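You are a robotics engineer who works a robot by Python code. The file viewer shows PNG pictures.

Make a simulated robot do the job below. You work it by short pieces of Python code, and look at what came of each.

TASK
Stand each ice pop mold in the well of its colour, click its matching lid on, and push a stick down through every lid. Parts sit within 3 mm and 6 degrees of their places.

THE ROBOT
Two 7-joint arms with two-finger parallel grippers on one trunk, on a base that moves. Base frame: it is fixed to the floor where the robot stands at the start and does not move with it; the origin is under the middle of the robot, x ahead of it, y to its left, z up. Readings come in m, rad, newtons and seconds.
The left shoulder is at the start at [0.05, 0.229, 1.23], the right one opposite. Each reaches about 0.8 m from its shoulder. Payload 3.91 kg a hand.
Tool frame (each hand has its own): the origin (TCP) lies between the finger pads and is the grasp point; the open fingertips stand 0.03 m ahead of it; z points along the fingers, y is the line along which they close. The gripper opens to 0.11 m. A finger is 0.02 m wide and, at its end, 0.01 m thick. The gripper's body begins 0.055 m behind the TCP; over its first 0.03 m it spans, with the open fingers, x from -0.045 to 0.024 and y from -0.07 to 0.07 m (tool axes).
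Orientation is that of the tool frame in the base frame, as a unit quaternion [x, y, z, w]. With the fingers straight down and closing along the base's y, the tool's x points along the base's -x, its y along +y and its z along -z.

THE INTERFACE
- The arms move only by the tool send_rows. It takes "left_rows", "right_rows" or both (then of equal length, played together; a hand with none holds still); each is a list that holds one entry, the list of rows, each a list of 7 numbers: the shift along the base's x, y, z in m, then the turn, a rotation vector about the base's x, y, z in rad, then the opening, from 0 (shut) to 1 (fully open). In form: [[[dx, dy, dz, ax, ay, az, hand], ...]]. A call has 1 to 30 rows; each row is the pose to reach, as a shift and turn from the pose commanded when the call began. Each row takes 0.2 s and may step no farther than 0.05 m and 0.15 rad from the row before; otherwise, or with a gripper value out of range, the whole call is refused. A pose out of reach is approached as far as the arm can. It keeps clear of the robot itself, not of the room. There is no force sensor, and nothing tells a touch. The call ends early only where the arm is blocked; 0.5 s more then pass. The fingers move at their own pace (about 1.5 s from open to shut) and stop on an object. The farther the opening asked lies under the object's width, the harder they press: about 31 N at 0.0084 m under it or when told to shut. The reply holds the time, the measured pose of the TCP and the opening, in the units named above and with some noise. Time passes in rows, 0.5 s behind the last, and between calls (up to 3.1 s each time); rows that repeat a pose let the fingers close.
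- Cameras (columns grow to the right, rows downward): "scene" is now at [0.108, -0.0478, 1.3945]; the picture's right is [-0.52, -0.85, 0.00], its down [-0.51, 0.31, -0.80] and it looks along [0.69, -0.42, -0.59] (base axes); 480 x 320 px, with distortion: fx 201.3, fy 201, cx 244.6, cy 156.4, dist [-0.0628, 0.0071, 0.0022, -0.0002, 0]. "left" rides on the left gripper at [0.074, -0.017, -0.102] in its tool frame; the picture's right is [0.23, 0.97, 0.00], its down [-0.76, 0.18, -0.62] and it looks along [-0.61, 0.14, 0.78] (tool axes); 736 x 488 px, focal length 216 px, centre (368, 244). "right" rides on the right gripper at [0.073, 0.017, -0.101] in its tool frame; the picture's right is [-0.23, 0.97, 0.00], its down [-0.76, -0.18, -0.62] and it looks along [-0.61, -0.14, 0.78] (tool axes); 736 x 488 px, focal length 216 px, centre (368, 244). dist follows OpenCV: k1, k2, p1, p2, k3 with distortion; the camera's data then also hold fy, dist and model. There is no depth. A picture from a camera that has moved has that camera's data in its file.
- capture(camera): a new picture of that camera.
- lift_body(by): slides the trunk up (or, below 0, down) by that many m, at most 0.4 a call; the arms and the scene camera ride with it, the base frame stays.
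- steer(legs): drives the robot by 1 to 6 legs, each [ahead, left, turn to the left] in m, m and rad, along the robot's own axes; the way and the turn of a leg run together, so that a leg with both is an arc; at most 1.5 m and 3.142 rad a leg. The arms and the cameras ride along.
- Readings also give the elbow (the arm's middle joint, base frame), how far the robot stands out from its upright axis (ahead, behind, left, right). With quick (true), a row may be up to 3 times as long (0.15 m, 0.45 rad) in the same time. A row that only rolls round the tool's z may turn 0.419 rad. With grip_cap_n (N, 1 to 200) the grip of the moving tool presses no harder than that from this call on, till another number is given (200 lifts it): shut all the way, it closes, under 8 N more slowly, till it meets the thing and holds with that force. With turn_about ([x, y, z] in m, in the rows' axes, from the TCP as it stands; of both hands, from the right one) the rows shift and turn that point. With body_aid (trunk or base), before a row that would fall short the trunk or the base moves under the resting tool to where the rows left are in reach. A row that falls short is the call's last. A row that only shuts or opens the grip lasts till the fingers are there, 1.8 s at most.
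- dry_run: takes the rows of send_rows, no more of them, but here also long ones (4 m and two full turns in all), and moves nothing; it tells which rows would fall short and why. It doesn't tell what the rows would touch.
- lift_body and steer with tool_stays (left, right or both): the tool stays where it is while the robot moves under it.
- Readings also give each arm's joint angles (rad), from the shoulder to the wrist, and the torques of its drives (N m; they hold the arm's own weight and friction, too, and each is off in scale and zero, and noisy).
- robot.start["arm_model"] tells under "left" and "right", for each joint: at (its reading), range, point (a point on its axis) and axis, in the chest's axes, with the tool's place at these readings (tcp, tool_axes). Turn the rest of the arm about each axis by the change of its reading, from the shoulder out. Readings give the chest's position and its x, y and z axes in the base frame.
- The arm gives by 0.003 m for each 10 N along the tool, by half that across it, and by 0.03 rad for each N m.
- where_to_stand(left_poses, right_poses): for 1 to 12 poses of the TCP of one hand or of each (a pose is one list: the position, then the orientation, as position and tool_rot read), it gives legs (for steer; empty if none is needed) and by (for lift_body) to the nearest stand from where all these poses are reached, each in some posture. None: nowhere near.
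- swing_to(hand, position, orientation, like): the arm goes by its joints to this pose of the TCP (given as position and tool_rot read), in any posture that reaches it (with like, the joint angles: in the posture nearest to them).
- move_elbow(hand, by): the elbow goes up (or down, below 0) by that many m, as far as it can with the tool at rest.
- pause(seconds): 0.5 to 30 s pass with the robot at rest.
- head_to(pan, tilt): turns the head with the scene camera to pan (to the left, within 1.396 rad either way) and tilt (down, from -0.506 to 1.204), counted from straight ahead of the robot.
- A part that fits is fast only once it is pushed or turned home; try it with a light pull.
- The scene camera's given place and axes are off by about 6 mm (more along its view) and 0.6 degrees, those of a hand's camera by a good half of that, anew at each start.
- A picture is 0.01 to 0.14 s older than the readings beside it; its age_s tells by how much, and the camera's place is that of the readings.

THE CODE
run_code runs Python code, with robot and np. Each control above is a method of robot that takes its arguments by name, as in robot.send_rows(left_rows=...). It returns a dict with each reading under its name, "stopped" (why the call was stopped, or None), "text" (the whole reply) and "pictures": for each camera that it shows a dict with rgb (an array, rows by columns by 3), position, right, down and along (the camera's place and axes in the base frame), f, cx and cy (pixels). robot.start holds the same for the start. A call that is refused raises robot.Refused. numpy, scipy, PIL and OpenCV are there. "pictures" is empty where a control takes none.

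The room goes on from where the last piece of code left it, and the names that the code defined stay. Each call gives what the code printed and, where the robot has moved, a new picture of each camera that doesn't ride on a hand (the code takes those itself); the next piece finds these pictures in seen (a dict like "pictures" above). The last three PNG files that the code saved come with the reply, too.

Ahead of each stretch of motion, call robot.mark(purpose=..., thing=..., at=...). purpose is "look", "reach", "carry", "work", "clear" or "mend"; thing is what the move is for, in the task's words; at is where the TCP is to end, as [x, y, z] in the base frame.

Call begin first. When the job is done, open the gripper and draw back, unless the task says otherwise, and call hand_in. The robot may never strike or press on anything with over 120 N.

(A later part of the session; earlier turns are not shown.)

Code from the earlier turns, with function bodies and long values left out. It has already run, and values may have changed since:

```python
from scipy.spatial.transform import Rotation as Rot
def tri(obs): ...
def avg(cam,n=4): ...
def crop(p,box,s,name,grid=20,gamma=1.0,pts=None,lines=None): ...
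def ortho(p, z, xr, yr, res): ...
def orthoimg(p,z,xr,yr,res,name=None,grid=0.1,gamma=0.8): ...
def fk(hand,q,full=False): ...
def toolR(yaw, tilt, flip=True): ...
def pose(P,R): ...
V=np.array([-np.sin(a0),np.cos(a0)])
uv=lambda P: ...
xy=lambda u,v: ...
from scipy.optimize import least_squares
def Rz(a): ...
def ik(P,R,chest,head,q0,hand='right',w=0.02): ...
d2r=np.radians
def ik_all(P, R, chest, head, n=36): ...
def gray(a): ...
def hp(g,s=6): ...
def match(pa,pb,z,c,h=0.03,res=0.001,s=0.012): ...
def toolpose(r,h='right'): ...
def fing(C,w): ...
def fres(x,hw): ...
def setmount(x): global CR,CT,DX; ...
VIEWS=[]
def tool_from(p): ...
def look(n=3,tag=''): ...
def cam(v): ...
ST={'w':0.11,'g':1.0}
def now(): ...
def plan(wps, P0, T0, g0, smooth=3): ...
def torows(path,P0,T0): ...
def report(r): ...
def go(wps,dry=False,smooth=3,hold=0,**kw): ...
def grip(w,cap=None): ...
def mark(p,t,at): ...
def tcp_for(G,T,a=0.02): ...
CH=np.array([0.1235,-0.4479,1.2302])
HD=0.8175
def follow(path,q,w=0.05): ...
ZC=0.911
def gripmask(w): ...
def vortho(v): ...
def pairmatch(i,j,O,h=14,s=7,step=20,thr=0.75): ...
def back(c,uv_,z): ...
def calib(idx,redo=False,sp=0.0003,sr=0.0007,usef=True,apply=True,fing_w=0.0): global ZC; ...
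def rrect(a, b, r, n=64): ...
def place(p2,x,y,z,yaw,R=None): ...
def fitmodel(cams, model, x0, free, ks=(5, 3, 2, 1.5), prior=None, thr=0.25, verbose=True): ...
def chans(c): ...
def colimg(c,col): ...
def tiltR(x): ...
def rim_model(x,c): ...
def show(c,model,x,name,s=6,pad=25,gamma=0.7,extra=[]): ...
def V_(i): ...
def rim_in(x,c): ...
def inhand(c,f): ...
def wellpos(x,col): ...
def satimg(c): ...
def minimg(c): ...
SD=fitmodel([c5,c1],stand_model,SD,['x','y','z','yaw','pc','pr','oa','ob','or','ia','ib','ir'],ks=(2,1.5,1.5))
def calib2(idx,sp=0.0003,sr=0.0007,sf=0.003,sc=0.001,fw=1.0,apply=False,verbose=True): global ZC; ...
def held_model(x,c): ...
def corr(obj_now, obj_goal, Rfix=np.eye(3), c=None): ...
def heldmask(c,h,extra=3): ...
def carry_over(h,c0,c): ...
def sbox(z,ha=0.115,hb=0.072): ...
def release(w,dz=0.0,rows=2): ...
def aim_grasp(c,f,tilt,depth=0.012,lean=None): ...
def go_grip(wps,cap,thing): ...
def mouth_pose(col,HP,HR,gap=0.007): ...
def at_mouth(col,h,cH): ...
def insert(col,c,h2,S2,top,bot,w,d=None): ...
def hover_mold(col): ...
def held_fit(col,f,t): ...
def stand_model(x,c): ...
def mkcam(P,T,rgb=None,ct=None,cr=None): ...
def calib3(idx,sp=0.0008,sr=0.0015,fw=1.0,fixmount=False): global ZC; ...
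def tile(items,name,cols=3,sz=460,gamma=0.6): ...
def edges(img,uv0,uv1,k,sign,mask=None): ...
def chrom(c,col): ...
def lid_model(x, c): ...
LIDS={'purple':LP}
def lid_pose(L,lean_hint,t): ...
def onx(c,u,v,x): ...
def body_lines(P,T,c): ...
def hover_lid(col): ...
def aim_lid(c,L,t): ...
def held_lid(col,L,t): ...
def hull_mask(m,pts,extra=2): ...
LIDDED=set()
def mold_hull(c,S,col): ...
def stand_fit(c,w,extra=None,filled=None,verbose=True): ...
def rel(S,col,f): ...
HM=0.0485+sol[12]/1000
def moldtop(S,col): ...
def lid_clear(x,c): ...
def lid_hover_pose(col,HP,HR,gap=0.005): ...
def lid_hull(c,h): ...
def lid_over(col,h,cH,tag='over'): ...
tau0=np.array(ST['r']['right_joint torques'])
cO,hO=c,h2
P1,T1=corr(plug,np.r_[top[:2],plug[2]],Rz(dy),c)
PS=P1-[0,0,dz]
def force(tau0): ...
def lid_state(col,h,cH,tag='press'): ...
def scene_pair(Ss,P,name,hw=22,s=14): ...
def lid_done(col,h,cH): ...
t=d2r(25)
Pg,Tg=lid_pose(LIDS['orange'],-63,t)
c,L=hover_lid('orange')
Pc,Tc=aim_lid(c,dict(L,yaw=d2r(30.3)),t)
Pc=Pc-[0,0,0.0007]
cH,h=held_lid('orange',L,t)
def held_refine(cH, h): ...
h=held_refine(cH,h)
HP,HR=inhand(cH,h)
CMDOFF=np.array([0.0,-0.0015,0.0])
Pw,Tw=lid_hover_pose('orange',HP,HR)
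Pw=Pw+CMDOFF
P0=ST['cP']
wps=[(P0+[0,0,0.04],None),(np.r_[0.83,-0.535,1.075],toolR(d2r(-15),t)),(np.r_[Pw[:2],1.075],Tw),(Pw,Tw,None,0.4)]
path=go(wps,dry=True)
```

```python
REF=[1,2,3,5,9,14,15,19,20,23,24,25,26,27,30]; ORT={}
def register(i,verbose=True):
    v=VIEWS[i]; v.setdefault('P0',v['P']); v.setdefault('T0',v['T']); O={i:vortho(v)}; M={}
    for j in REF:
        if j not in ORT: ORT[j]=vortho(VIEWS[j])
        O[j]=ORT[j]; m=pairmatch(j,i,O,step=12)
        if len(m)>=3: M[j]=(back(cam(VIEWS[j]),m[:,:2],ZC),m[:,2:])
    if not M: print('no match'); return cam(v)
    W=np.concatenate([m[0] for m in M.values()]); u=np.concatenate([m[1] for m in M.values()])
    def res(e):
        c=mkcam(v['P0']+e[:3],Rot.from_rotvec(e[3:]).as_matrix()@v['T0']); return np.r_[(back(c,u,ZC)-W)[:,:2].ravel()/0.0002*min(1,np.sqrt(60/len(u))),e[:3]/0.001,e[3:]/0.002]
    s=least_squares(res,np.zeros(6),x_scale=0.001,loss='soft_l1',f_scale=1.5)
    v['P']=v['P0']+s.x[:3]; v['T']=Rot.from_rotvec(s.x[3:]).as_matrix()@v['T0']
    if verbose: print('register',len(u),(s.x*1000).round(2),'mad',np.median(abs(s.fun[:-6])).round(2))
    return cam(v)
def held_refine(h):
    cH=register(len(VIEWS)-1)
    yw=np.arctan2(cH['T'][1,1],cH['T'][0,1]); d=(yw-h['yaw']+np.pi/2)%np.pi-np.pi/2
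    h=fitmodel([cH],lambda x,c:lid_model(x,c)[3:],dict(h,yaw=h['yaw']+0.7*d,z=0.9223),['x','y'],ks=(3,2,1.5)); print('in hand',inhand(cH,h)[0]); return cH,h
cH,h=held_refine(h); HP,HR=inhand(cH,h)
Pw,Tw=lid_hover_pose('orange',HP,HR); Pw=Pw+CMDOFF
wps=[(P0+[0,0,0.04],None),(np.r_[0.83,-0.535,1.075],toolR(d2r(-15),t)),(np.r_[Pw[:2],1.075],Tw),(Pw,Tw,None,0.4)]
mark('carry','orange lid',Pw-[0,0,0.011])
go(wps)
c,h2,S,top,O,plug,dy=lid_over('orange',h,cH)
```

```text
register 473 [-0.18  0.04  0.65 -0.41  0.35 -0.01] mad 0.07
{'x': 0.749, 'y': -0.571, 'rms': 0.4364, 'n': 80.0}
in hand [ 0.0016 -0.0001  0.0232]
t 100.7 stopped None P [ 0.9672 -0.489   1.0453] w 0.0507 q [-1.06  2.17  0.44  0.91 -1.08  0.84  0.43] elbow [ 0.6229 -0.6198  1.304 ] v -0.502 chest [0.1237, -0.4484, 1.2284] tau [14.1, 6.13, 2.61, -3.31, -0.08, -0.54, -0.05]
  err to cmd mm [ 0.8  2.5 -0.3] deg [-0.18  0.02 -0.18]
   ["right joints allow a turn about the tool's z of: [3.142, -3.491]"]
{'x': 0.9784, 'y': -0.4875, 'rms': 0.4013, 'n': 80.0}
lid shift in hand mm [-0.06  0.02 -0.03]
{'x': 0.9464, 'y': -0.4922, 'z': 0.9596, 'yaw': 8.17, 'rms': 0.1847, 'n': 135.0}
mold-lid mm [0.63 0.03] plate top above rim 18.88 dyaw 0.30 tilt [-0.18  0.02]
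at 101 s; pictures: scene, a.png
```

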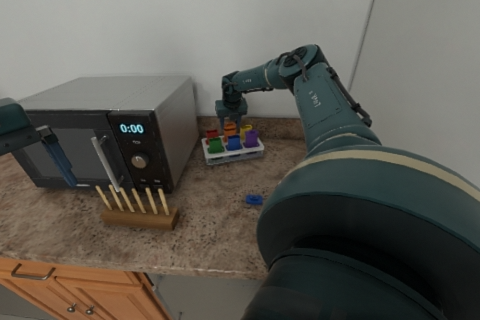

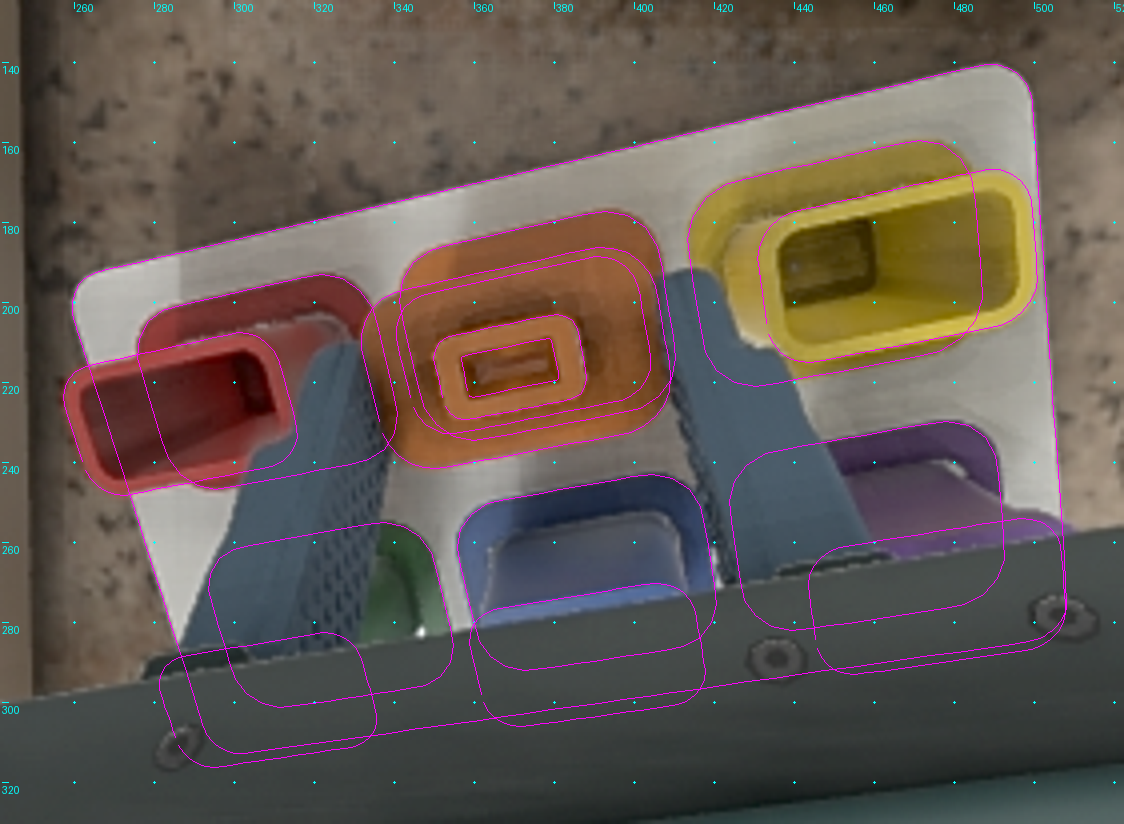

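```python
def press_lid(col,c,h2,top,O,plug,dy,over=0.009):
    global tau0,cO,hO,PS,T1
    tau0=np.array(ST['r']['right_joint torques']); cO,hO=c,h2
    P1,T1=corr(plug,np.r_[top[:2],plug[2]],Rz(dy),c); dz=(O-top)[2]-0.008; PS=P1-[0,0,dz]
    mark('work',col+' lid',PS)
    go([(P1+[0,0,-0.002],T1,None,0.06),(PS,T1,None,0.09),(PS+[0,-0.0006,-over],T1,None,0.07)],smooth=2)
    print('force on hand',force(tau0).round(1))
    return lid_state(col,hO,cO)
c,h2,S=press_lid('orange',c,h2,top,O,plug,dy)
```

```text
t 102.5 stopped None P [ 0.9672 -0.49    1.0329] w 0.0507 q [-1.11  2.17  0.45  0.9  -1.07  0.81  0.41] elbow [ 0.6268 -0.6155  1.2961] v -0.497 chest [0.1222, -0.4483, 1.2291] tau [6.64, 3.98, 0.94, -0.66, 0.23, 0.03, -0.16]
  err to cmd mm [0.2 2.2 7.2] deg [ 0.  -0.4 -0. ]
   ["right joints allow a turn about the tool's z of: [3.142, -3.316]"]
force on hand [-5.8 -2.3 16.6]
{'x': 0.979, 'y': -0.4885, 'z': 1.0152, 'yaw': 99.05, 'rms': 0.266, 'n': 98.0, 'rx': -0.42, 'ry': -2.14}
lid shift in hand mm [ 0.69  0.15 -1.09]
{'x': 0.9457, 'y': -0.4926, 'z': 0.9595, 'yaw': 8.2, 'rms': 0.2093, 'n': 130.0}
lid-mold mm [ 0.35 -0.47  7.96] by hand [ 0.17 -0.35  6.68]
at 102 s; pictures: scene, a.png
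```

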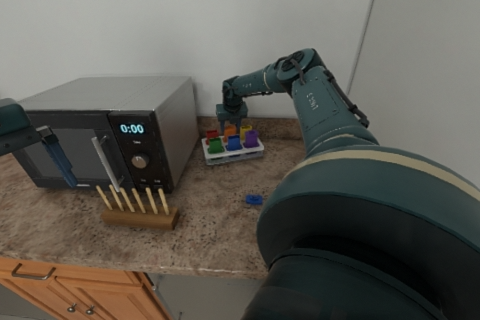

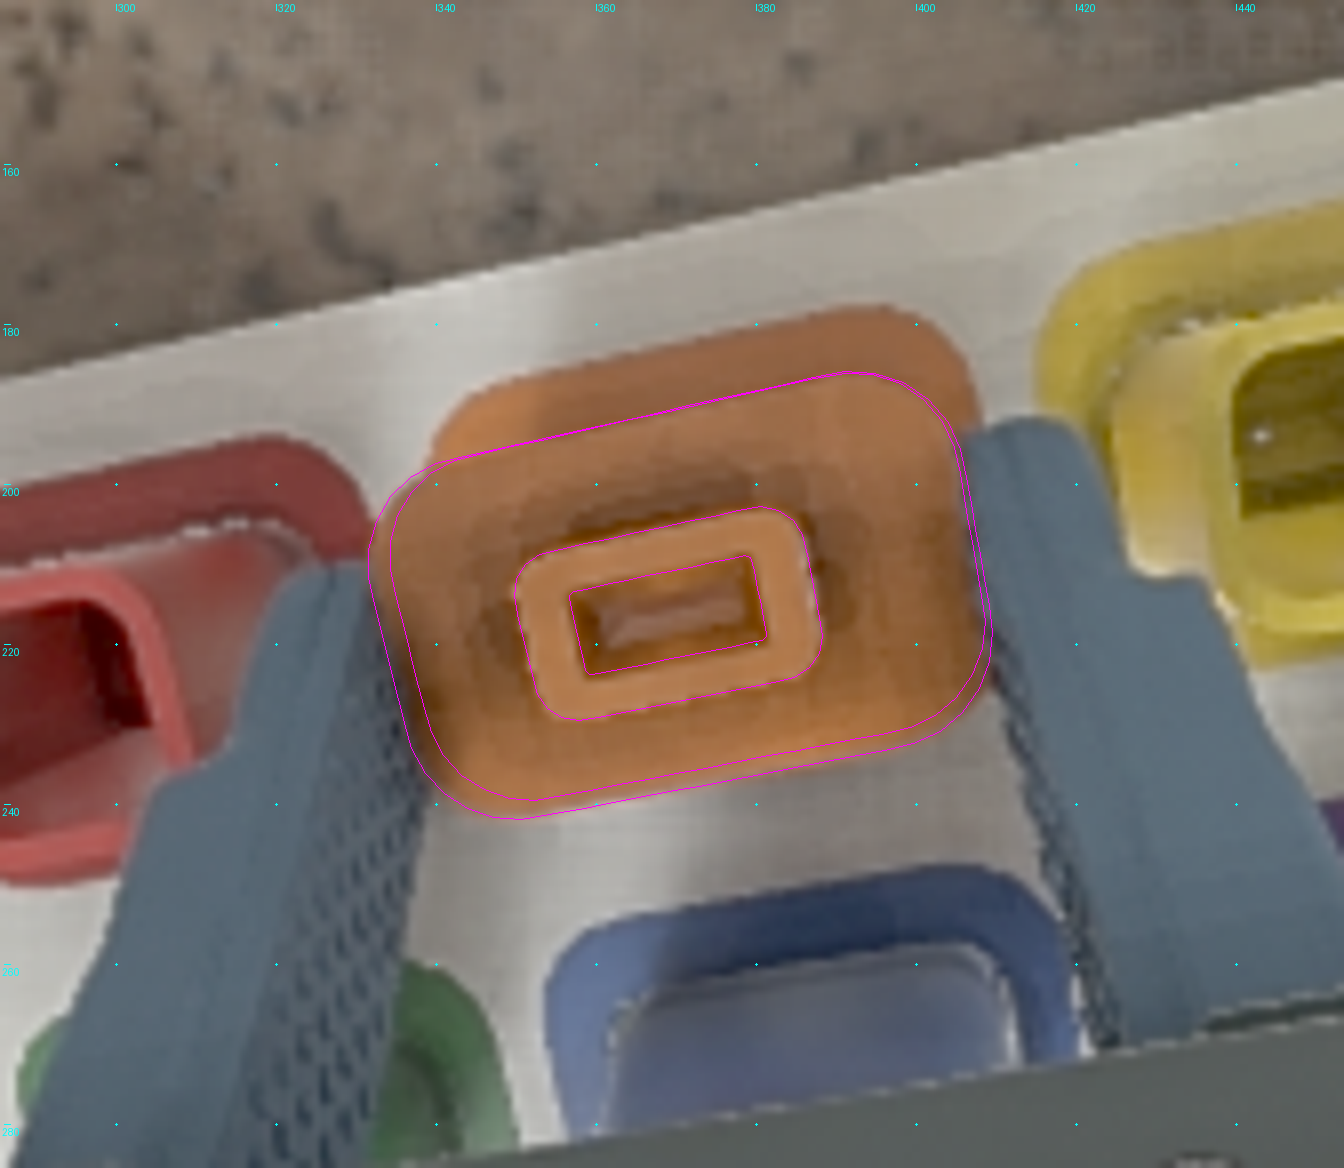

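```python
def pull_lid(col):
    Sa=avg('scene',10)
    mark('work',col+' lid',PS+[0,0,0.01])
    go([(PS+[0,0,0.010],T1,None,0.2)],smooth=2)
    Sb=avg('scene',10); scene_pair([Sa,Sb],wellpos(SD,col)+[0,0,0.01],'b.png',18,18)
    c=look(4,col+' lid pull'); h1=carry_over(hO,cO,c); S=stand_fit(c,ST['w'],[lid_hull(c,h1)]); top,yw=moldtop(S,col)
    d=np.array([h1['x'],h1['y'],h1['z']])-wellpos(S,col)-[0,0,HM]; print('lid over well mm',(d*1000).round(2)); show(c,lid_model,h1,'a.png',5,45,0.6); return d
d=pull_lid('orange')
```

```text
t 103.7 stopped None P [ 0.9693 -0.4913  1.0451] w 0.0507 q [-1.07  2.17  0.44  0.9  -1.07  0.84  0.4 ] elbow [ 0.623  -0.6169  1.3002] v -0.499 chest [0.1252, -0.4477, 1.2297] tau [12.99, 5.89, 2.23, -3.73, -0.15, -0.38, -0.17]
  err to cmd mm [2.3 0.2 0.4] deg [-0.06 -0.13  0.12]
   ["right joints allow a turn about the tool's z of: [3.142, -3.316]"]
{'x': 0.9471, 'y': -0.4931, 'z': 0.96, 'yaw': 8.26, 'rms': 0.1938, 'n': 132.0}
lid over well mm [ 0.94 -1.19 18.32]
at 104 s; pictures: scene, b.png, a.png
```

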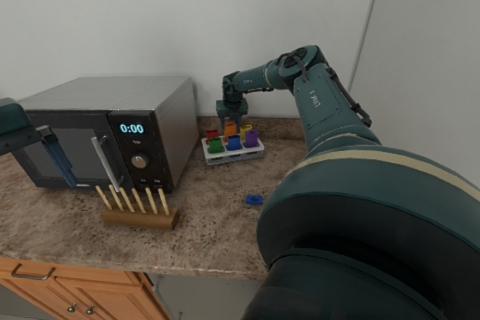

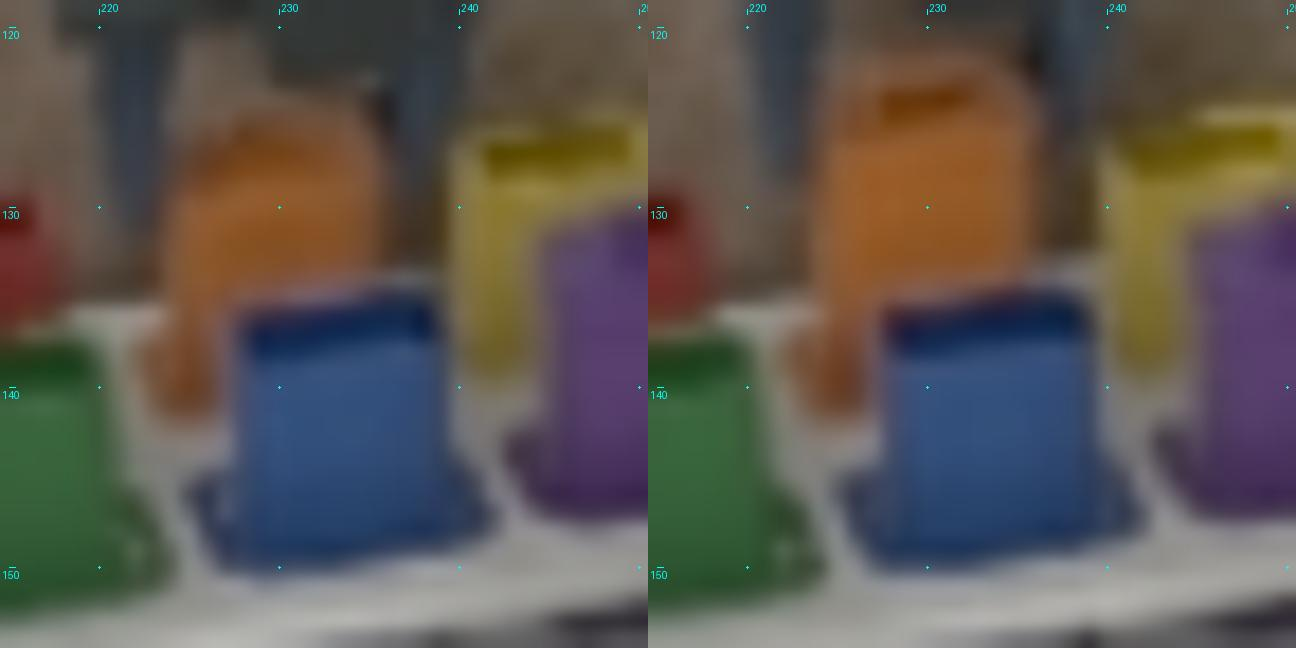

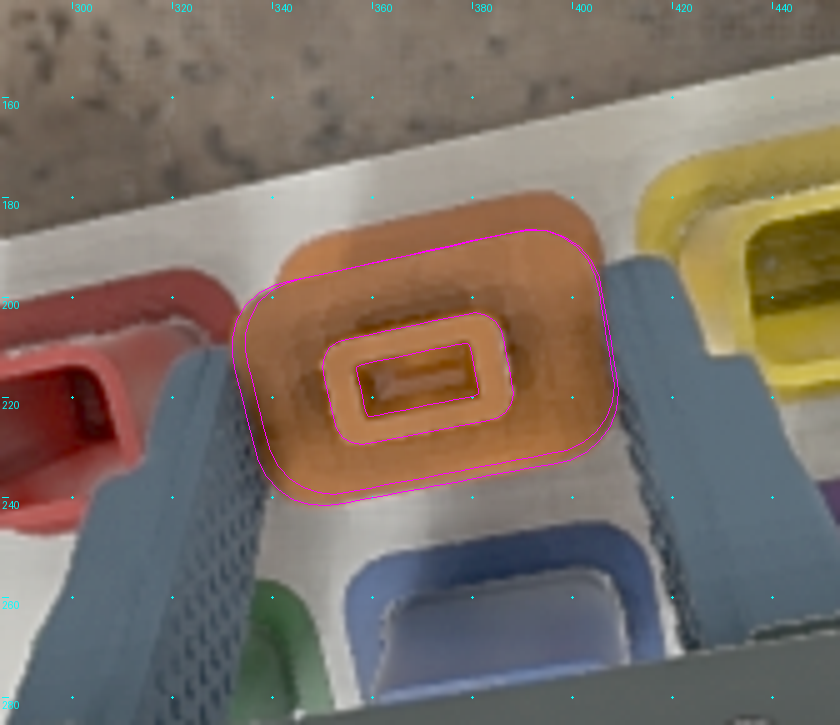

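```python
def set_back(col,d):
    mark('carry',col+' lid',PS)
    P=ST['cP']-[0.8*d[0],0.8*d[1],d[2]-0.0068]
    path=plan([(P,T1,None,0.15)],ST['cP'],ST['cT'],0.0,2); path+=[path[-1]]
    r=robot.send_rows(right_rows=[torows(path,ST['cP'],ST['cT'])]); ST['cP'],ST['cT'],ST['g']=path[-1]; report(r)
    mark('clear',col+' lid',PS+[0,0,0.03]); release(0.058); LIDDED.add(col)
    return lid_done(col,hO,cO)
c,h2,S=set_back('orange',d)
t=d2r(24); Pg,Tg=lid_pose(LIDS['yellow'],140,t); P0=ST['cP']
wps=[(P0+[0,0,0.04],None,0.058,0.7),(np.r_[0.86,-0.53,1.08],toolR(d2r(35),t),0.062),(np.r_[0.68,-0.63,1.04],toolR(d2r(100),t),0.07),(Pg+[0.005,0,0.06],Tg,0.07),(Pg+[0,0,0.035],Tg,0.07)]
path=go(wps,dry=True); q=follow(path[::2]+[path[-1],(Pg,Tg,0)],ST['q'])
```

```text
t 104.7 stopped None P [ 0.9669 -0.4885  1.0332] w 0.0507 q [-1.09  2.17  0.44  0.91 -1.07  0.81  0.42] elbow [ 0.6237 -0.6151  1.2987] v -0.497 chest [0.125, -0.4478, 1.2298] tau [14.11, 4.7, 1.94, -2.86, -0.14, -0.52, -0.07]
  err to cmd mm [ 0.6  2.1 -0. ] deg [-0.2  -0.21  0.  ]
   ["right joints allow a turn about the tool's z of: [3.142, -3.316]"]
t 105.2 stopped None P [ 0.9669 -0.4886  1.0332] w 0.0579 q [-1.09  2.17  0.44  0.91 -1.07  0.81  0.42] elbow [ 0.6239 -0.6181  1.2966] v -0.500 chest [0.1252, -0.4477, 1.2297] tau [13.26, 5.51, 2.49, -3.53, -0.07, -0.46, -0.11]
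  err to cmd mm [ 0.6  2.1 -0. ] deg [-0.18 -0.2   0.  ]
   ["right joints allow a turn about the tool's z of: [3.142, -3.316]"]
{'x': 0.9784, 'y': -0.487, 'z': 1.0137, 'yaw': 98.79, 'rms': 0.2677, 'n': 96.0}
{'x': 0.9463, 'y': -0.4923, 'z': 0.9595, 'yaw': 8.2, 'rms': 0.1913, 'n': 134.0}
lid-well [-0.23  0.61 54.18  0.59] above rim 7.73
20 rows: every row is in reach
[ 0.966 -0.491  1.042] [-1.07  2.16  0.44  0.91 -1.07  0.82  0.41] 0.0000 [ 0.62 -0.62  1.3 ] v -0.50
[ 0.944 -0.499  1.073] [-0.85  2.08  0.38  1.08 -1.17  0.88  0.38] 0.0001 [ 0.61 -0.66  1.32] v -0.54
[ 0.883 -0.521  1.078] [-0.44  1.78  0.29  1.41 -1.45  1.03  0.24] 0.0002 [ 0.58 -0.74  1.29] v -0.63
[ 0.833 -0.545  1.074] [-0.44  1.4   0.66  1.59 -1.71  1.37 -0.04] 0.0002 [ 0.55 -0.78  1.19] v -0.67
[ 0.791 -0.568  1.065] [-0.5   1.21  0.85  1.7  -1.71  1.53 -0.36] 0.0001 [ 0.52 -0.79  1.14] v -0.69
[ 0.749 -0.592  1.055] [-0.56  1.08  0.99  1.78 -1.66  1.67 -0.65] 0.0000 [ 0.49 -0.8   1.11] v -0.71
[ 0.707 -0.615  1.046] [-0.62  0.97  1.09  1.84 -1.61  1.8  -0.93] 0.0000 [ 0.46 -0.81  1.09] v -0.72
[ 0.663 -0.646  1.033] [-0.69  0.87  1.18  1.89 -1.57  1.92 -1.23] 0.0000 [ 0.43 -0.82  1.08] v -0.73
[ 0.619 -0.687  1.015] [-0.81  0.76  1.26  1.92 -1.55  2.01 -1.57] 0.0000 [ 0.39 -0.83  1.08] v -0.75
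[ 0.585 -0.715  0.987] [-0.91  0.67  1.26  1.94 -1.59  2.01 -1.84] 0.0000 [ 0.35 -0.84  1.08] v -0.77
[ 0.582 -0.716  0.977] [-0.91  0.65  1.24  1.93 -1.61  1.99 -1.87] 0.0000 [ 0.35 -0.84  1.08] v -0.77
[ 0.582 -0.716  0.942] [-0.9   0.62  1.15  1.9  -1.68  1.91 -1.93] 0.0000 [ 0.34 -0.84  1.07] v -0.76
at 105 s; pictures: scene, a.png
```

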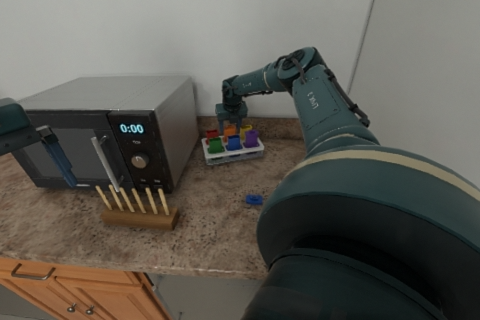

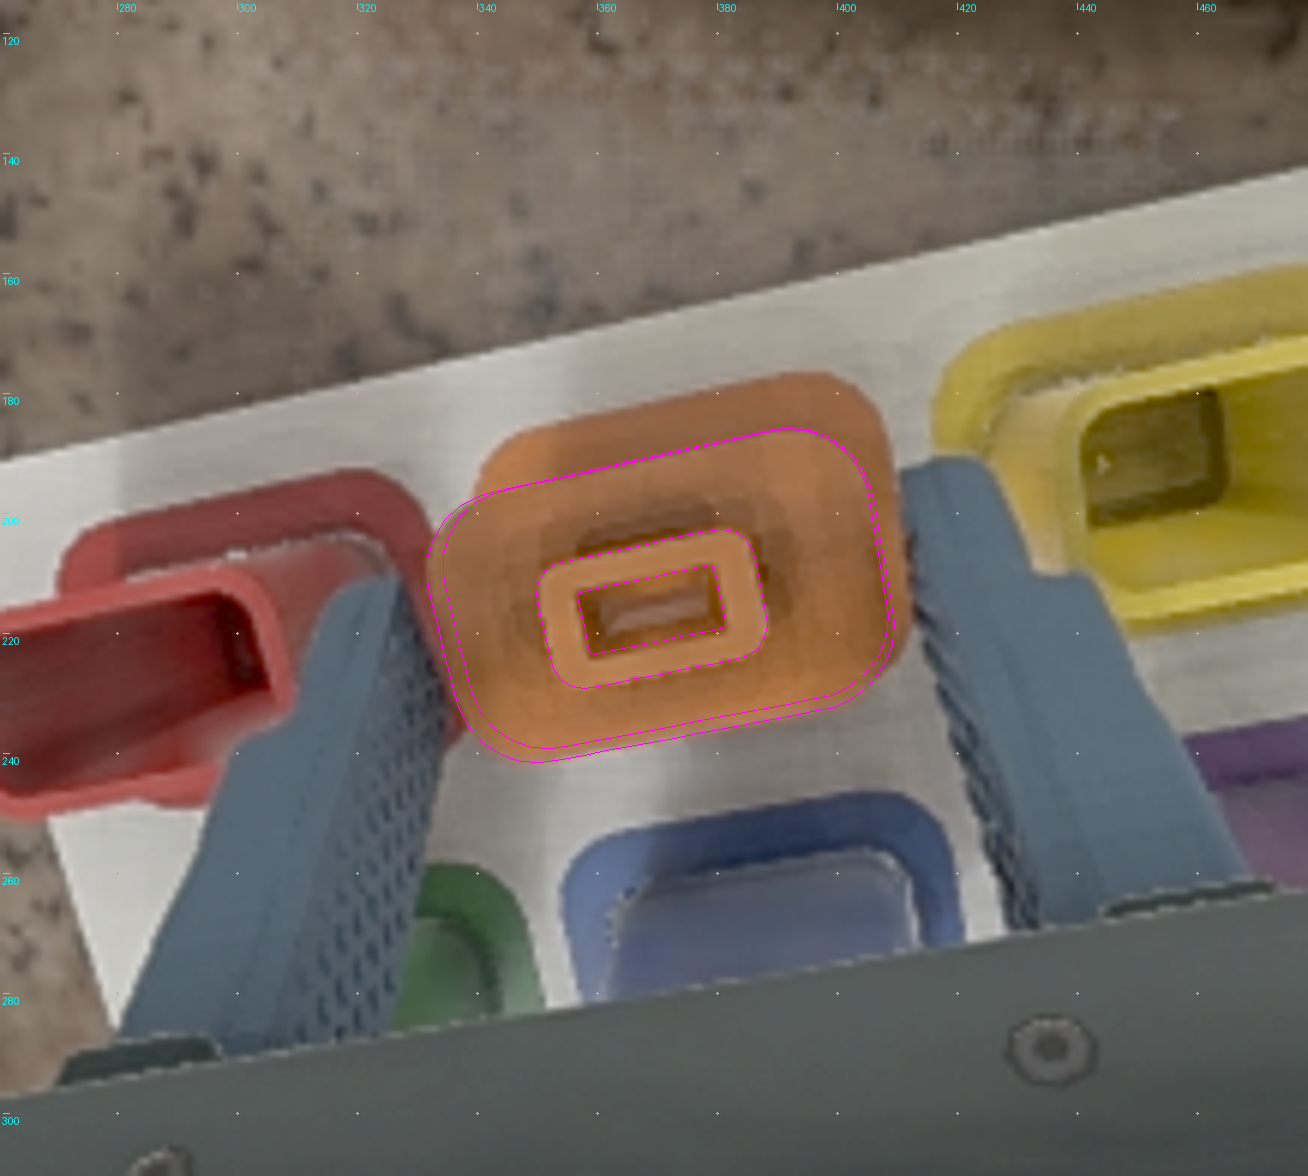

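```python
for nm,(P,T) in dict(yellow=(Pg,Tg),yellow_hov=(Pg+[0,0,0.05],Tg),green=lid_pose(LIDS['green'],60,d2r(22))).items():
    print(nm)
    for m,q,el in ik_all(P,T,CH,HD,36):
        if q[5]>0 and el[2]>1.05: print('  %.2f'%m,q.round(2),el.round(2),'v %.2f'%uv(el)[1])
wps2=[(P0+[0,0,0.04],None,0.058,0.7),(np.r_[0.86,-0.62,1.08],toolR(d2r(10),t),0.062),(np.r_[0.72,-0.68,1.04],toolR(d2r(35),t),0.07),(np.r_[0.62,-0.70,1.01],toolR(d2r(105),t),0.07),(Pg+[0,0,0.035],Tg,0.07)]
path=go(wps2,dry=True); q=follow(path[::2]+[path[-1],(Pg,Tg,0)],ST['q'])
```

```text
1.34] v -0.45
  0.11 [-1.04  2.44 -1.14  1.9   1.02  1.07  2.6 ] [ 0.62 -0.57  1.34] v -0.45
  0.30 [2.27 0.76 1.99 1.9  0.86 0.95 2.7 ] [ 0.6  -0.6   1.36] v -0.49
  0.19 [-0.87  2.38 -1.15  1.9   0.86  0.95  2.7 ] [ 0.6  -0.6   1.36] v -0.49
  0.17 [2.46 0.82 1.97 1.9  0.68 0.85 2.83] [ 0.59 -0.64  1.38] v -0.52
  0.17 [-0.69  2.32 -1.18  1.9   0.68  0.85  2.83] [ 0.59 -0.64  1.38] v -0.52
  0.00 [2.65 0.87 1.92 1.9  0.47 0.77 3.  ] [ 0.57 -0.67  1.39] v -0.56
  0.00 [-0.49  2.27 -1.22  1.9   0.47  0.77  3.  ] [ 0.57 -0.67  1.39] v -0.56
  0.14 [-0.05  2.19 -1.35  1.9  -0.04  0.71 -2.87] [ 0.53 -0.74  1.39] v -0.64
  0.35 [ 0.19  2.17 -1.45  1.9  -0.3   0.73 -2.65] [ 0.5  -0.77  1.39] v -0.67
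  0.41 [ 0.44  2.16 -1.55  1.9  -0.54  0.79 -2.46] [ 0.48 -0.8   1.37] v -0.70
  0.40 [ 0.69  2.16 -1.65  1.9  -0.74  0.88 -2.3 ] [ 0.45 -0.83  1.35] v -0.73
  0.38 [ 0.93  2.18 -1.75  1.9  -0.91  0.98 -2.18] [ 0.43 -0.85  1.32] v -0.76
  0.35 [ 1.17  2.21 -1.83  1.9  -1.06  1.1  -2.09] [ 0.41 -0.86  1.29] v -0.78
  0.31 [ 1.38  2.25 -1.9   1.9  -1.18  1.23 -2.02] [ 0.39 -0.87  1.26] v -0.79
  0.26 [ 1.58  2.3  -1.95  1.9  -1.29  1.37 -1.97] [ 0.37 -0.88  1.22] v -0.80
  0.21 [ 1.77  2.36 -1.98  1.9  -1.4   1.51 -1.94] [ 0.36 -0.87  1.18] v -0.80
  0.15 [ 1.95  2.41 -2.    1.9  -1.5   1.65 -1.92] [ 0.35 -0.87  1.14] v -0.79
  0.12 [-1.03  0.67  1.14  1.9  -1.59  1.8  -1.92] [ 0.34 -0.85  1.1 ] v -0.78
  0.09 [ 2.11  2.47 -2.    1.9  -1.59  1.8  -1.92] [ 0.34 -0.85  1.1 ] v -0.78
  0.07 [-0.87  0.61  1.15  1.9  -1.7   1.94 -1.93] [ 0.34 -0.83  1.07] v -0.76
  0.04 [ 2.27  2.53 -1.99  1.9  -1.7   1.94 -1.93] [ 0.34 -0.83  1.07] v -0.76
  0.11 [1.19 0.4  1.84 1.9  1.67 1.9  2.41] [ 0.6  -0.48  1.12] v -0.36
  0.25 [1.33 0.44 1.89 1.9  1.57 1.75 2.41] [ 0.61 -0.48  1.16] v -0.36
  0.40 [1.48 0.48 1.93 1.9  1.47 1.61 2.41] [ 0.62 -0.49  1.2 ] v -0.37
  0.54 [1.63 0.53 1.96 1.9  1.37 1.47 2.44] [ 0.63 -0.5   1.24] v -0.38
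  0.53 [1.78 0.59 1.98 1.9  1.26 1.33 2.47] [ 0.63 -0.52  1.27] v -0.40
  0.47 [1.94 0.65 2.   1.9  1.15 1.19 2.53] [ 0.62 -0.54  1.31] v -0.43
yellow_hov
  0.31 [2.31 0.64 1.86 1.95 0.85 1.08 2.69] [ 0.59 -0.57  1.39] v -0.46
  0.06 [-0.83  2.51 -1.28  1.95  0.85  1.08  2.69] [ 0.59 -0.57  1.39] v -0.46
  0.19 [2.48 0.68 1.86 1.95 0.69 0.98 2.81] [ 0.58 -0.6   1.41] v -0.50
  0.10 [-0.66  2.47 -1.28  1.95  0.69  0.98  2.81] [ 0.58 -0.6   1.41] v -0.50
  0.04 [2.66 0.72 1.85 1.95 0.51 0.9  2.96] [ 0.56 -0.64  1.42] v -0.53
  0.04 [-0.48  2.43 -1.29  1.95  0.51  0.9   2.96] [ 0.56 -0.64  1.42] v -0.53
  0.06 [-0.11  2.35 -1.35  1.95  0.07  0.81 -2.95] [ 0.51 -0.71  1.43] v -0.61
  0.24 [ 0.09  2.33 -1.39  1.95 -0.16  0.82 -2.75] [ 0.49 -0.74  1.43] v -0.65
  0.26 [ 0.3   2.3  -1.44  1.95 -0.38  0.86 -2.56] [ 0.46 -0.77  1.42] v -0.68
  0.28 [ 0.51  2.29 -1.5   1.95 -0.58  0.93 -2.39] [ 0.44 -0.8   1.4 ] v -0.71
  0.28 [ 0.73  2.28 -1.56  1.95 -0.76  1.02 -2.25] [ 0.42 -0.83  1.37] v -0.74
  0.28 [ 0.95  2.29 -1.63  1.95 -0.91  1.13 -2.14] [ 0.4  -0.85  1.34] v -0.77
  0.27 [ 1.16  2.3  -1.68  1.95 -1.04  1.25 -2.05] [ 0.38 -0.86  1.3 ] v -0.78
  0.25 [ 1.37  2.32 -1.74  1.95 -1.15  1.38 -1.98] [ 0.37 -0.87  1.27] v -0.80
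  0.22 [ 1.57  2.35 -1.78  1.95 -1.25  1.51 -1.93] [ 0.36 -0.88  1.23] v -0.80
  0.19 [ 1.77  2.38 -1.82  1.95 -1.35  1.65 -1.89] [ 0.35 -0.87  1.18] v -0.80
  0.15 [ 1.95  2.42 -1.84  1.95 -1.44  1.8  -1.86] [ 0.35 -0.87  1.14] v -0.79
  0.06 [-1.01  0.69  1.28  1.95 -1.53  1.94 -1.85] [ 0.35 -0.85  1.1 ] v -0.78
  0.06 [ 2.13  2.46 -1.86  1.95 -1.53  1.94 -1.85] [ 0.35 -0.85  1.1 ] v -0.78
  0.12 [1.35 0.43 1.73 1.95 1.49 1.89 2.36] [ 0.61 -0.47  1.17] v -0.36
  0.27 [1.51 0.45 1.77 1.95 1.4  1.74 2.38] [ 0.62 -0.48  1.21] v -0.36
  0.41 [1.66 0.48 1.8  1.95 1.31 1.6  2.41] [ 0.62 -0.49  1.25] v -0.37
  0.54 [1.82 0.52 1.83 1.95 1.21 1.46 2.46] [ 0.62 -0.5   1.29] v -0.38
  0.48 [1.98 0.56 1.85 1.95 1.11 1.32 2.52] [ 0.62 -0.52  1.33] v -0.40
  0.41 [2.14 0.59 1.86 1.95 0.99 1.2  2.59] [ 0.61 -0.54  1.36] v -0.43
  0.02 [-1.    2.55 -1.28  1.95  0.99  1.2   2.59] [ 0.61 -0.54  1.36] v -0.43
green
  0.26 [ 2.14  0.68  2.    1.97  1.59  1.04 -2.74] [ 0.61 -0.57  1.35] v -0.45
  0.10 [-1.    2.47 -1.14  1.97  1.59  1.04 -2.74] [ 0.61 -0.57  1.35] v -0.45
  0.27 [ 2.31  0.73  1.99  1.97  1.5   0.89 -2.73] [ 0.6  -0.6   1.37] v -0.48
  0.16 [-0.83  2.41 -1.15  1.97  1.5   0.89 -2.73] [ 0.6  -0.6   1.37] v -0.48
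  0.29 [ 2.49  0.79  1.97  1.97  1.39  0.74 -2.71] [ 0.58 -0.63  1.39] v -0.52
  0.22 [-0.65  2.35 -1.18  1.97  1.39  0.74 -2.71] [ 0.58 -0.63  1.39] v -0.52
  0.28 [ 2.69  0.84  1.92  1.97  1.24  0.6  -2.65] [ 0.56 -0.67  1.4 ] v -0.56
  0.27 [-0.46  2.3  -1.22  1.97  1.24  0.6  -2.65] [ 0.56 -0.67  1.4 ] v -0.56
  0.07 [ 2.9   0.89  1.86  1.97  1.05  0.47 -2.53] [ 0.54 -0.7   1.4 ] v -0.60
  0.31 [-0.25  2.25 -1.28  1.97  1.05  0.47 -2.53] [ 0.54 -0.7   1.4 ] v -0.60
  0.35 [-0.02  2.22 -1.36  1.97  0.74  0.35 -2.3 ] [ 0.52 -0.74  1.4 ] v -0.64
  0.37 [ 0.22  2.19 -1.45  1.97  0.24  0.28 -1.87] [ 0.49 -0.77  1.39] v -0.68
  0.38 [ 0.47  2.18 -1.55  1.97 -0.36  0.29 -1.34] [ 0.47 -0.8   1.37] v -0.71
  0.38 [ 0.71  2.19 -1.65  1.97 -0.82  0.37 -0.96] [ 0.44 -0.83  1.35] v -0.74
  0.36 [ 0.96  2.21 -1.75  1.97 -1.1   0.49 -0.76] [ 0.42 -0.85  1.32] v -0.76
  0.33 [ 1.19  2.24 -1.84  1.97 -1.28  0.63 -0.65] [ 0.4  -0.86  1.29] v -0.78
  0.29 [ 1.4   2.28 -1.9   1.97 -1.41  0.77 -0.6 ] [ 0.38 -0.87  1.25] v -0.79
  0.24 [ 1.6   2.33 -1.95  1.97 -1.52  0.92 -0.58] [ 0.36 -0.88  1.22] v -0.80
  0.18 [ 1.79  2.39 -1.98  1.97 -1.61  1.07 -0.58] [ 0.35 -0.87  1.18] v -0.80
  0.12 [ 1.97  2.44 -2.    1.97 -1.7   1.21 -0.59] [ 0.34 -0.86  1.14] v -0.79
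  0.14 [-1.01  0.64  1.14  1.97 -1.79  1.36 -0.62] [ 0.34 -0.85  1.1 ] v -0.78
  0.06 [ 2.13  2.5  -2.    1.97 -1.79  1.36 -0.62] [ 0.34 -0.85  1.1 ] v -0.78
  0.30 [-0.85  0.58  1.15  1.97 -1.87  1.5  -0.66] [ 0.33 -0.83  1.06] v -0.76
  0.00 [ 2.29  2.56 -1.99  1.97 -1.87  1.5  -0.66] [ 0.33 -0.83  1.06] v -0.76
  0.02 [ 1.08  0.32  1.8   1.97  2.29  1.99 -2.39] [ 0.58 -0.46  1.09] v -0.36
  0.13 [ 1.22  0.36  1.85  1.97  2.16  1.87 -2.48] [ 0.6  -0.46  1.13] v -0.35
  0.26 [ 1.37  0.4   1.89  1.97  2.05  1.75 -2.56] [ 0.61 -0.46  1.17] v -0.35
  0.38 [ 1.52  0.45  1.93  1.97  1.95  1.61 -2.62] [ 0.62 -0.47  1.21] v -0.36
  0.33 [ 1.67  0.5   1.96  1.97  1.86  1.47 -2.67] [ 0.62 -0.49  1.25] v -0.37
  0.30 [ 1.82  0.56  1.99  1.97  1.77  1.33 -2.7 ] [ 0.62 -0.51  1.28] v -0.39
  0.27 [ 1.98  0.62  2.    1.97  1.68  1.18 -2.73] [ 0.62 -0.54  1.32] v -0.42
23 rows: every row is in reach
[ 0.966 -0.491  1.042] [-1.07  2.16  0.44  0.91 -1.07  0.82  0.41] 0.0000 [ 0.62 -0.62  1.3 ] v -0.50
[ 0.945 -0.517  1.073] [-0.82  2.07  0.33  1.09 -1.2   0.88  0.47] 0.0001 [ 0.61 -0.66  1.32] v -0.55
[ 0.889 -0.584  1.078] [-0.21  2.03 -0.28  1.42 -1.22  0.8   0.48] 0.0003 [ 0.56 -0.73  1.35] v -0.62
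[ 0.822 -0.636  1.069] [ 0.19  2.16 -0.81  1.7  -1.1   0.61  0.27] 0.0001 [ 0.51 -0.76  1.39] v -0.66
[ 0.744 -0.669  1.047] [ 0.53  2.26 -1.19  1.93 -1.04  0.52 -0.13] 0.0001 [ 0.45 -0.8   1.39] v -0.71
[ 0.704 -0.683  1.035] [ 0.77  2.3  -1.39  1.98 -0.98  0.6  -0.54] 0.0001 [ 0.41 -0.83  1.37] v -0.75
[ 0.682 -0.688  1.029] [ 0.92  2.3  -1.48  1.96 -0.93  0.74 -0.89] 0.0001 [ 0.4  -0.85  1.35] v -0.76
[ 0.66  -0.692  1.022] [ 1.02  2.31 -1.54  1.95 -0.91  0.88 -1.19] 0.0000 [ 0.39 -0.85  1.33] v -0.77
[ 0.637 -0.697  1.015] [ 1.08  2.31 -1.59  1.93 -0.91  1.   -1.46] 0.0000 [ 0.39 -0.86  1.32] v -0.78
[ 0.615 -0.702  1.005] [ 1.11  2.3  -1.63  1.93 -0.94  1.1  -1.71] 0.0000 [ 0.39 -0.86  1.32] v -0.78
[ 0.593 -0.712  0.987] [ 1.12  2.28 -1.69  1.93 -0.99  1.16 -1.96] 0.0000 [ 0.39 -0.86  1.31] v -0.78
[ 0.582 -0.716  0.977] [ 1.13  2.27 -1.72  1.93 -1.02  1.18 -2.07] 0.0000 [ 0.39 -0.86  1.31] v -0.78
[ 0.582 -0.716  0.977] [ 1.13  2.27 -1.72  1.93 -1.02  1.18 -2.07] 0.0000 [ 0.39 -0.86  1.31] v -0.78
[ 0.582 -0.716  0.942] [ 1.15  2.21 -1.83  1.9  -1.05  1.09 -2.1 ] 0.0000 [ 0.41 -0.86  1.3 ] v -0.78
at 105 s; pictures: scene
```

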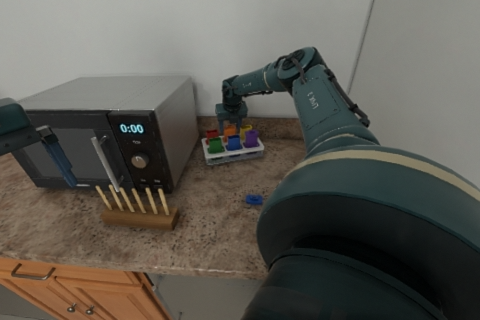

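```python
mark('clear','orange lid',ST['cP']+[0,0,0.045])
go([(ST['cP']+[0,0,0.045],None,0.058,0.7)],smooth=2)
def step(du,dv,**kw):
    global CH,HD
    r0=ST['r']; b0=np.array(r0['robot x, y, heading']); d=Rz(-HD)[:2,:2]@xy(du,dv)
    r=robot.steer(legs=[[float(d[0]),float(d[1]),0.0]],**kw); b1=np.array(r['robot x, y, heading'])
    print('base',b0,'->',b1,'uv',uv(b1),'stands out',r['stands out'])
    if 'tool_stays' not in kw:
        R=Rz(b1[2]-b0[2]); ST['cP']=np.r_[b1[:2],0]+R@(ST['cP']-np.r_[b0[:2],0]); ST['cT']=R@ST['cT']
    HD=HD+b1[2]-b0[2]; CH=np.array(r['chest position']); report(r); return r
t=d2r(21); Pg,Tg=lid_pose(LIDS['red'],55,t)
mark('reach','red lid',Pg)
step(0.02,-0.037)
P0=ST['cP']
wps=[(np.r_[0.955,-0.66,1.075],toolR(d2r(20),d2r(23)),0.066),(np.r_[0.905,-0.79,1.03],toolR(d2r(44),t),0.07),(Pg+[0,0,0.035],Tg,0.07)]
path=go(wps+[(Pg,Tg)],dry=True); q=follow(path,ST['q'])
```

```text
t 106.2 stopped None P [ 0.9665 -0.4898  1.0784] w 0.0579 q [-0.98  2.17  0.42  0.91 -1.08  0.9   0.4 ] elbow [ 0.62   -0.6181  1.3177] v -0.501 chest [0.1251, -0.4477, 1.2297] tau [13.22, 6.93, 2.65, -3.36, -0.04, -0.46, -0.12]
  err to cmd mm [0.2 0.8 0.2] deg [-0.19 -0.12  0.05]
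   ["right joints allow a turn about the tool's z of: [2.967, -3.491]"]
base [ 0.1249 -0.4451  0.814 ] -> [ 0.1346 -0.4896  0.816 ] uv [ 0.2176 -0.4588] stands out [0.586, 0.295, 0.295, 0.691]
t 107.6 stopped None P [ 0.9797 -0.5293  1.079 ] w 0.0579 q [-0.98  2.17  0.42  0.91 -1.08  0.9   0.4 ] elbow [ 0.632  -0.6631  1.3159] v -0.543 chest [0.1381, -0.4868, 1.2296] tau [13.51, 6.45, 2.63, -3.13, -0.06, -0.48, -0.15]
  err to cmd mm [3.7 4.1 0.8] deg [-0.14 -0.1  -0.02]
11 rows: every row is in reach
[ 0.974 -0.545  1.078] [-0.91  2.12  0.39  0.97 -1.12  0.9   0.39] 0.0000 [ 0.63 -0.68  1.32] v -0.56
[ 0.969 -0.575  1.077] [-0.83  2.03  0.37  1.01 -1.15  0.91  0.3 ] 0.0000 [ 0.62 -0.71  1.31] v -0.59
[ 0.962 -0.617  1.076] [-0.71  1.92  0.34  1.03 -1.2   0.96  0.16] 0.0000 [ 0.61 -0.74  1.3 ] v -0.62
[ 0.953 -0.658  1.072] [-0.57  1.79  0.31  1.04 -1.27  1.03 -0.  ] 0.0001 [ 0.6  -0.77  1.28] v -0.66
[ 0.941 -0.697  1.062] [-0.42  1.62  0.37  1.03 -1.44  1.17 -0.19] 0.0002 [ 0.58 -0.8   1.24] v -0.69
[ 0.926 -0.735  1.049] [-0.41  1.46  0.58  1.01 -1.6   1.31 -0.41] 0.0002 [ 0.57 -0.81  1.2 ] v -0.70
[ 0.912 -0.772  1.034] [-0.43  1.38  0.72  0.95 -1.66  1.39 -0.64] 0.0001 [ 0.56 -0.82  1.18] v -0.71
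[ 0.897 -0.804  1.012] [-0.46  1.32  0.79  0.89 -1.67  1.42 -0.85] 0.0000 [ 0.55 -0.83  1.17] v -0.72
[ 0.885 -0.825  0.981] [-0.45  1.28  0.77  0.82 -1.65  1.41 -1.02] 0.0000 [ 0.55 -0.83  1.16] v -0.72
[ 0.88  -0.835  0.954] [-0.41  1.26  0.7   0.76 -1.64  1.37 -1.11] 0.0001 [ 0.55 -0.82  1.15] v -0.72
[ 0.88  -0.835  0.943] [-0.37  1.25  0.65  0.73 -1.63  1.35 -1.13] 0.0000 [ 0.55 -0.82  1.14] v -0.71
at 108 s; pictures: scene
```

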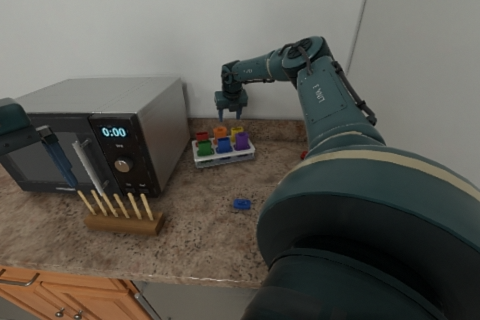

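```python
c=look(3,'after step'); c=register(len(VIEWS)-1); S=stand_fit(c,ST['w'])
ST['cP']=ST['P']-[0.0005,0.0013,0.0003]
def worst(path):
    Sh=CH+Rz(HD)@[0.05,-0.229,0]; out=[]
    for P,T,g in path:
        W=P-0.19*T[:,2]; d=np.linalg.norm(W-Sh); a=(W-Sh)/d; l=(d*d+0.3106**2-0.3007**2)/(2*d); r=np.sqrt(max(0.3106**2-l*l,0))
        V3=np.r_[V,0]; out.append([d,(Sh+a*l)@V3-r*np.sqrt(1-(a@V3)**2),W@V3])
    return np.array(out)
wps=[(np.r_[0.975,-0.675,1.07],toolR(d2r(20),d2r(22)),0.066),(np.r_[0.917,-0.795,1.025],toolR(d2r(42),t),0.07),(Pg+[0,0,0.035],Tg,0.07)]
path=go(wps+[(Pg,Tg)],dry=True); print(worst(path).round(3))
```

```text
register 312 [ 0.04  0.18 -0.97 -0.3  -0.62 -0.82] mad 0.09
{'x': 0.9461, 'y': -0.4932, 'z': 0.9607, 'yaw': 8.23, 'rms': 0.1642, 'n': 134.0}
11 rows: every row is in reach
[[ 0.563 -0.578 -0.391]
 [ 0.563 -0.597 -0.425]
 [ 0.566 -0.619 -0.471]
 [ 0.571 -0.637 -0.517]
 [ 0.572 -0.659 -0.563]
 [ 0.571 -0.683 -0.608]
 [ 0.573 -0.701 -0.652]
 [ 0.576 -0.715 -0.691]
 [ 0.578 -0.724 -0.718]
 [ 0.582 -0.724 -0.73 ]
 [ 0.584 -0.721 -0.73 ]]
at 108 s; pictures: scene
```

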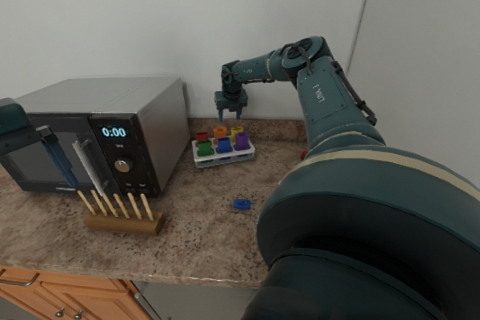

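```python
mark('reach','red lid',Pg)
go(wps)
c,L=hover_lid('red')
Pc,Tc=aim_lid(c,L,t); print(Pc-ST['cP'],Pc-Pg)
S_=avg('scene',4); crop(S_,(240,40,480,200),5,'b.png',20,0.7)
```

```text
t 109.9 stopped None P [ 0.8796 -0.8339  0.9756] w 0.0698 q [-0.46  1.28  0.78  0.79 -1.64  1.42 -1.08] elbow [ 0.5408 -0.8295  1.1587] v -0.723 chest [0.1381, -0.4868, 1.2291] tau [1.3, 13.98, 2.81, 2.17, 0.33, -0.35, -0.06]
  err to cmd mm [-0.3  1.3 -2.2] deg [ 0.21 -0.08  0.09]
   ["right joints allow a turn about the tool's z of: [4.014, -1.92]"]
{'x': 0.8852, 'y': -0.8286, 'yaw': -37.22, 'rms': 0.239, 'n': 123.0}
{'x': 0.8851, 'y': -0.8286, 'z': 0.9221, 'yaw': -37.26, 'rms': 0.2086, 'n': 123.0}
[-0.0004 -0.002  -0.0329] [-0.0004 -0.002   0.0021]
at 110 s; pictures: scene, a.png, b.png
```

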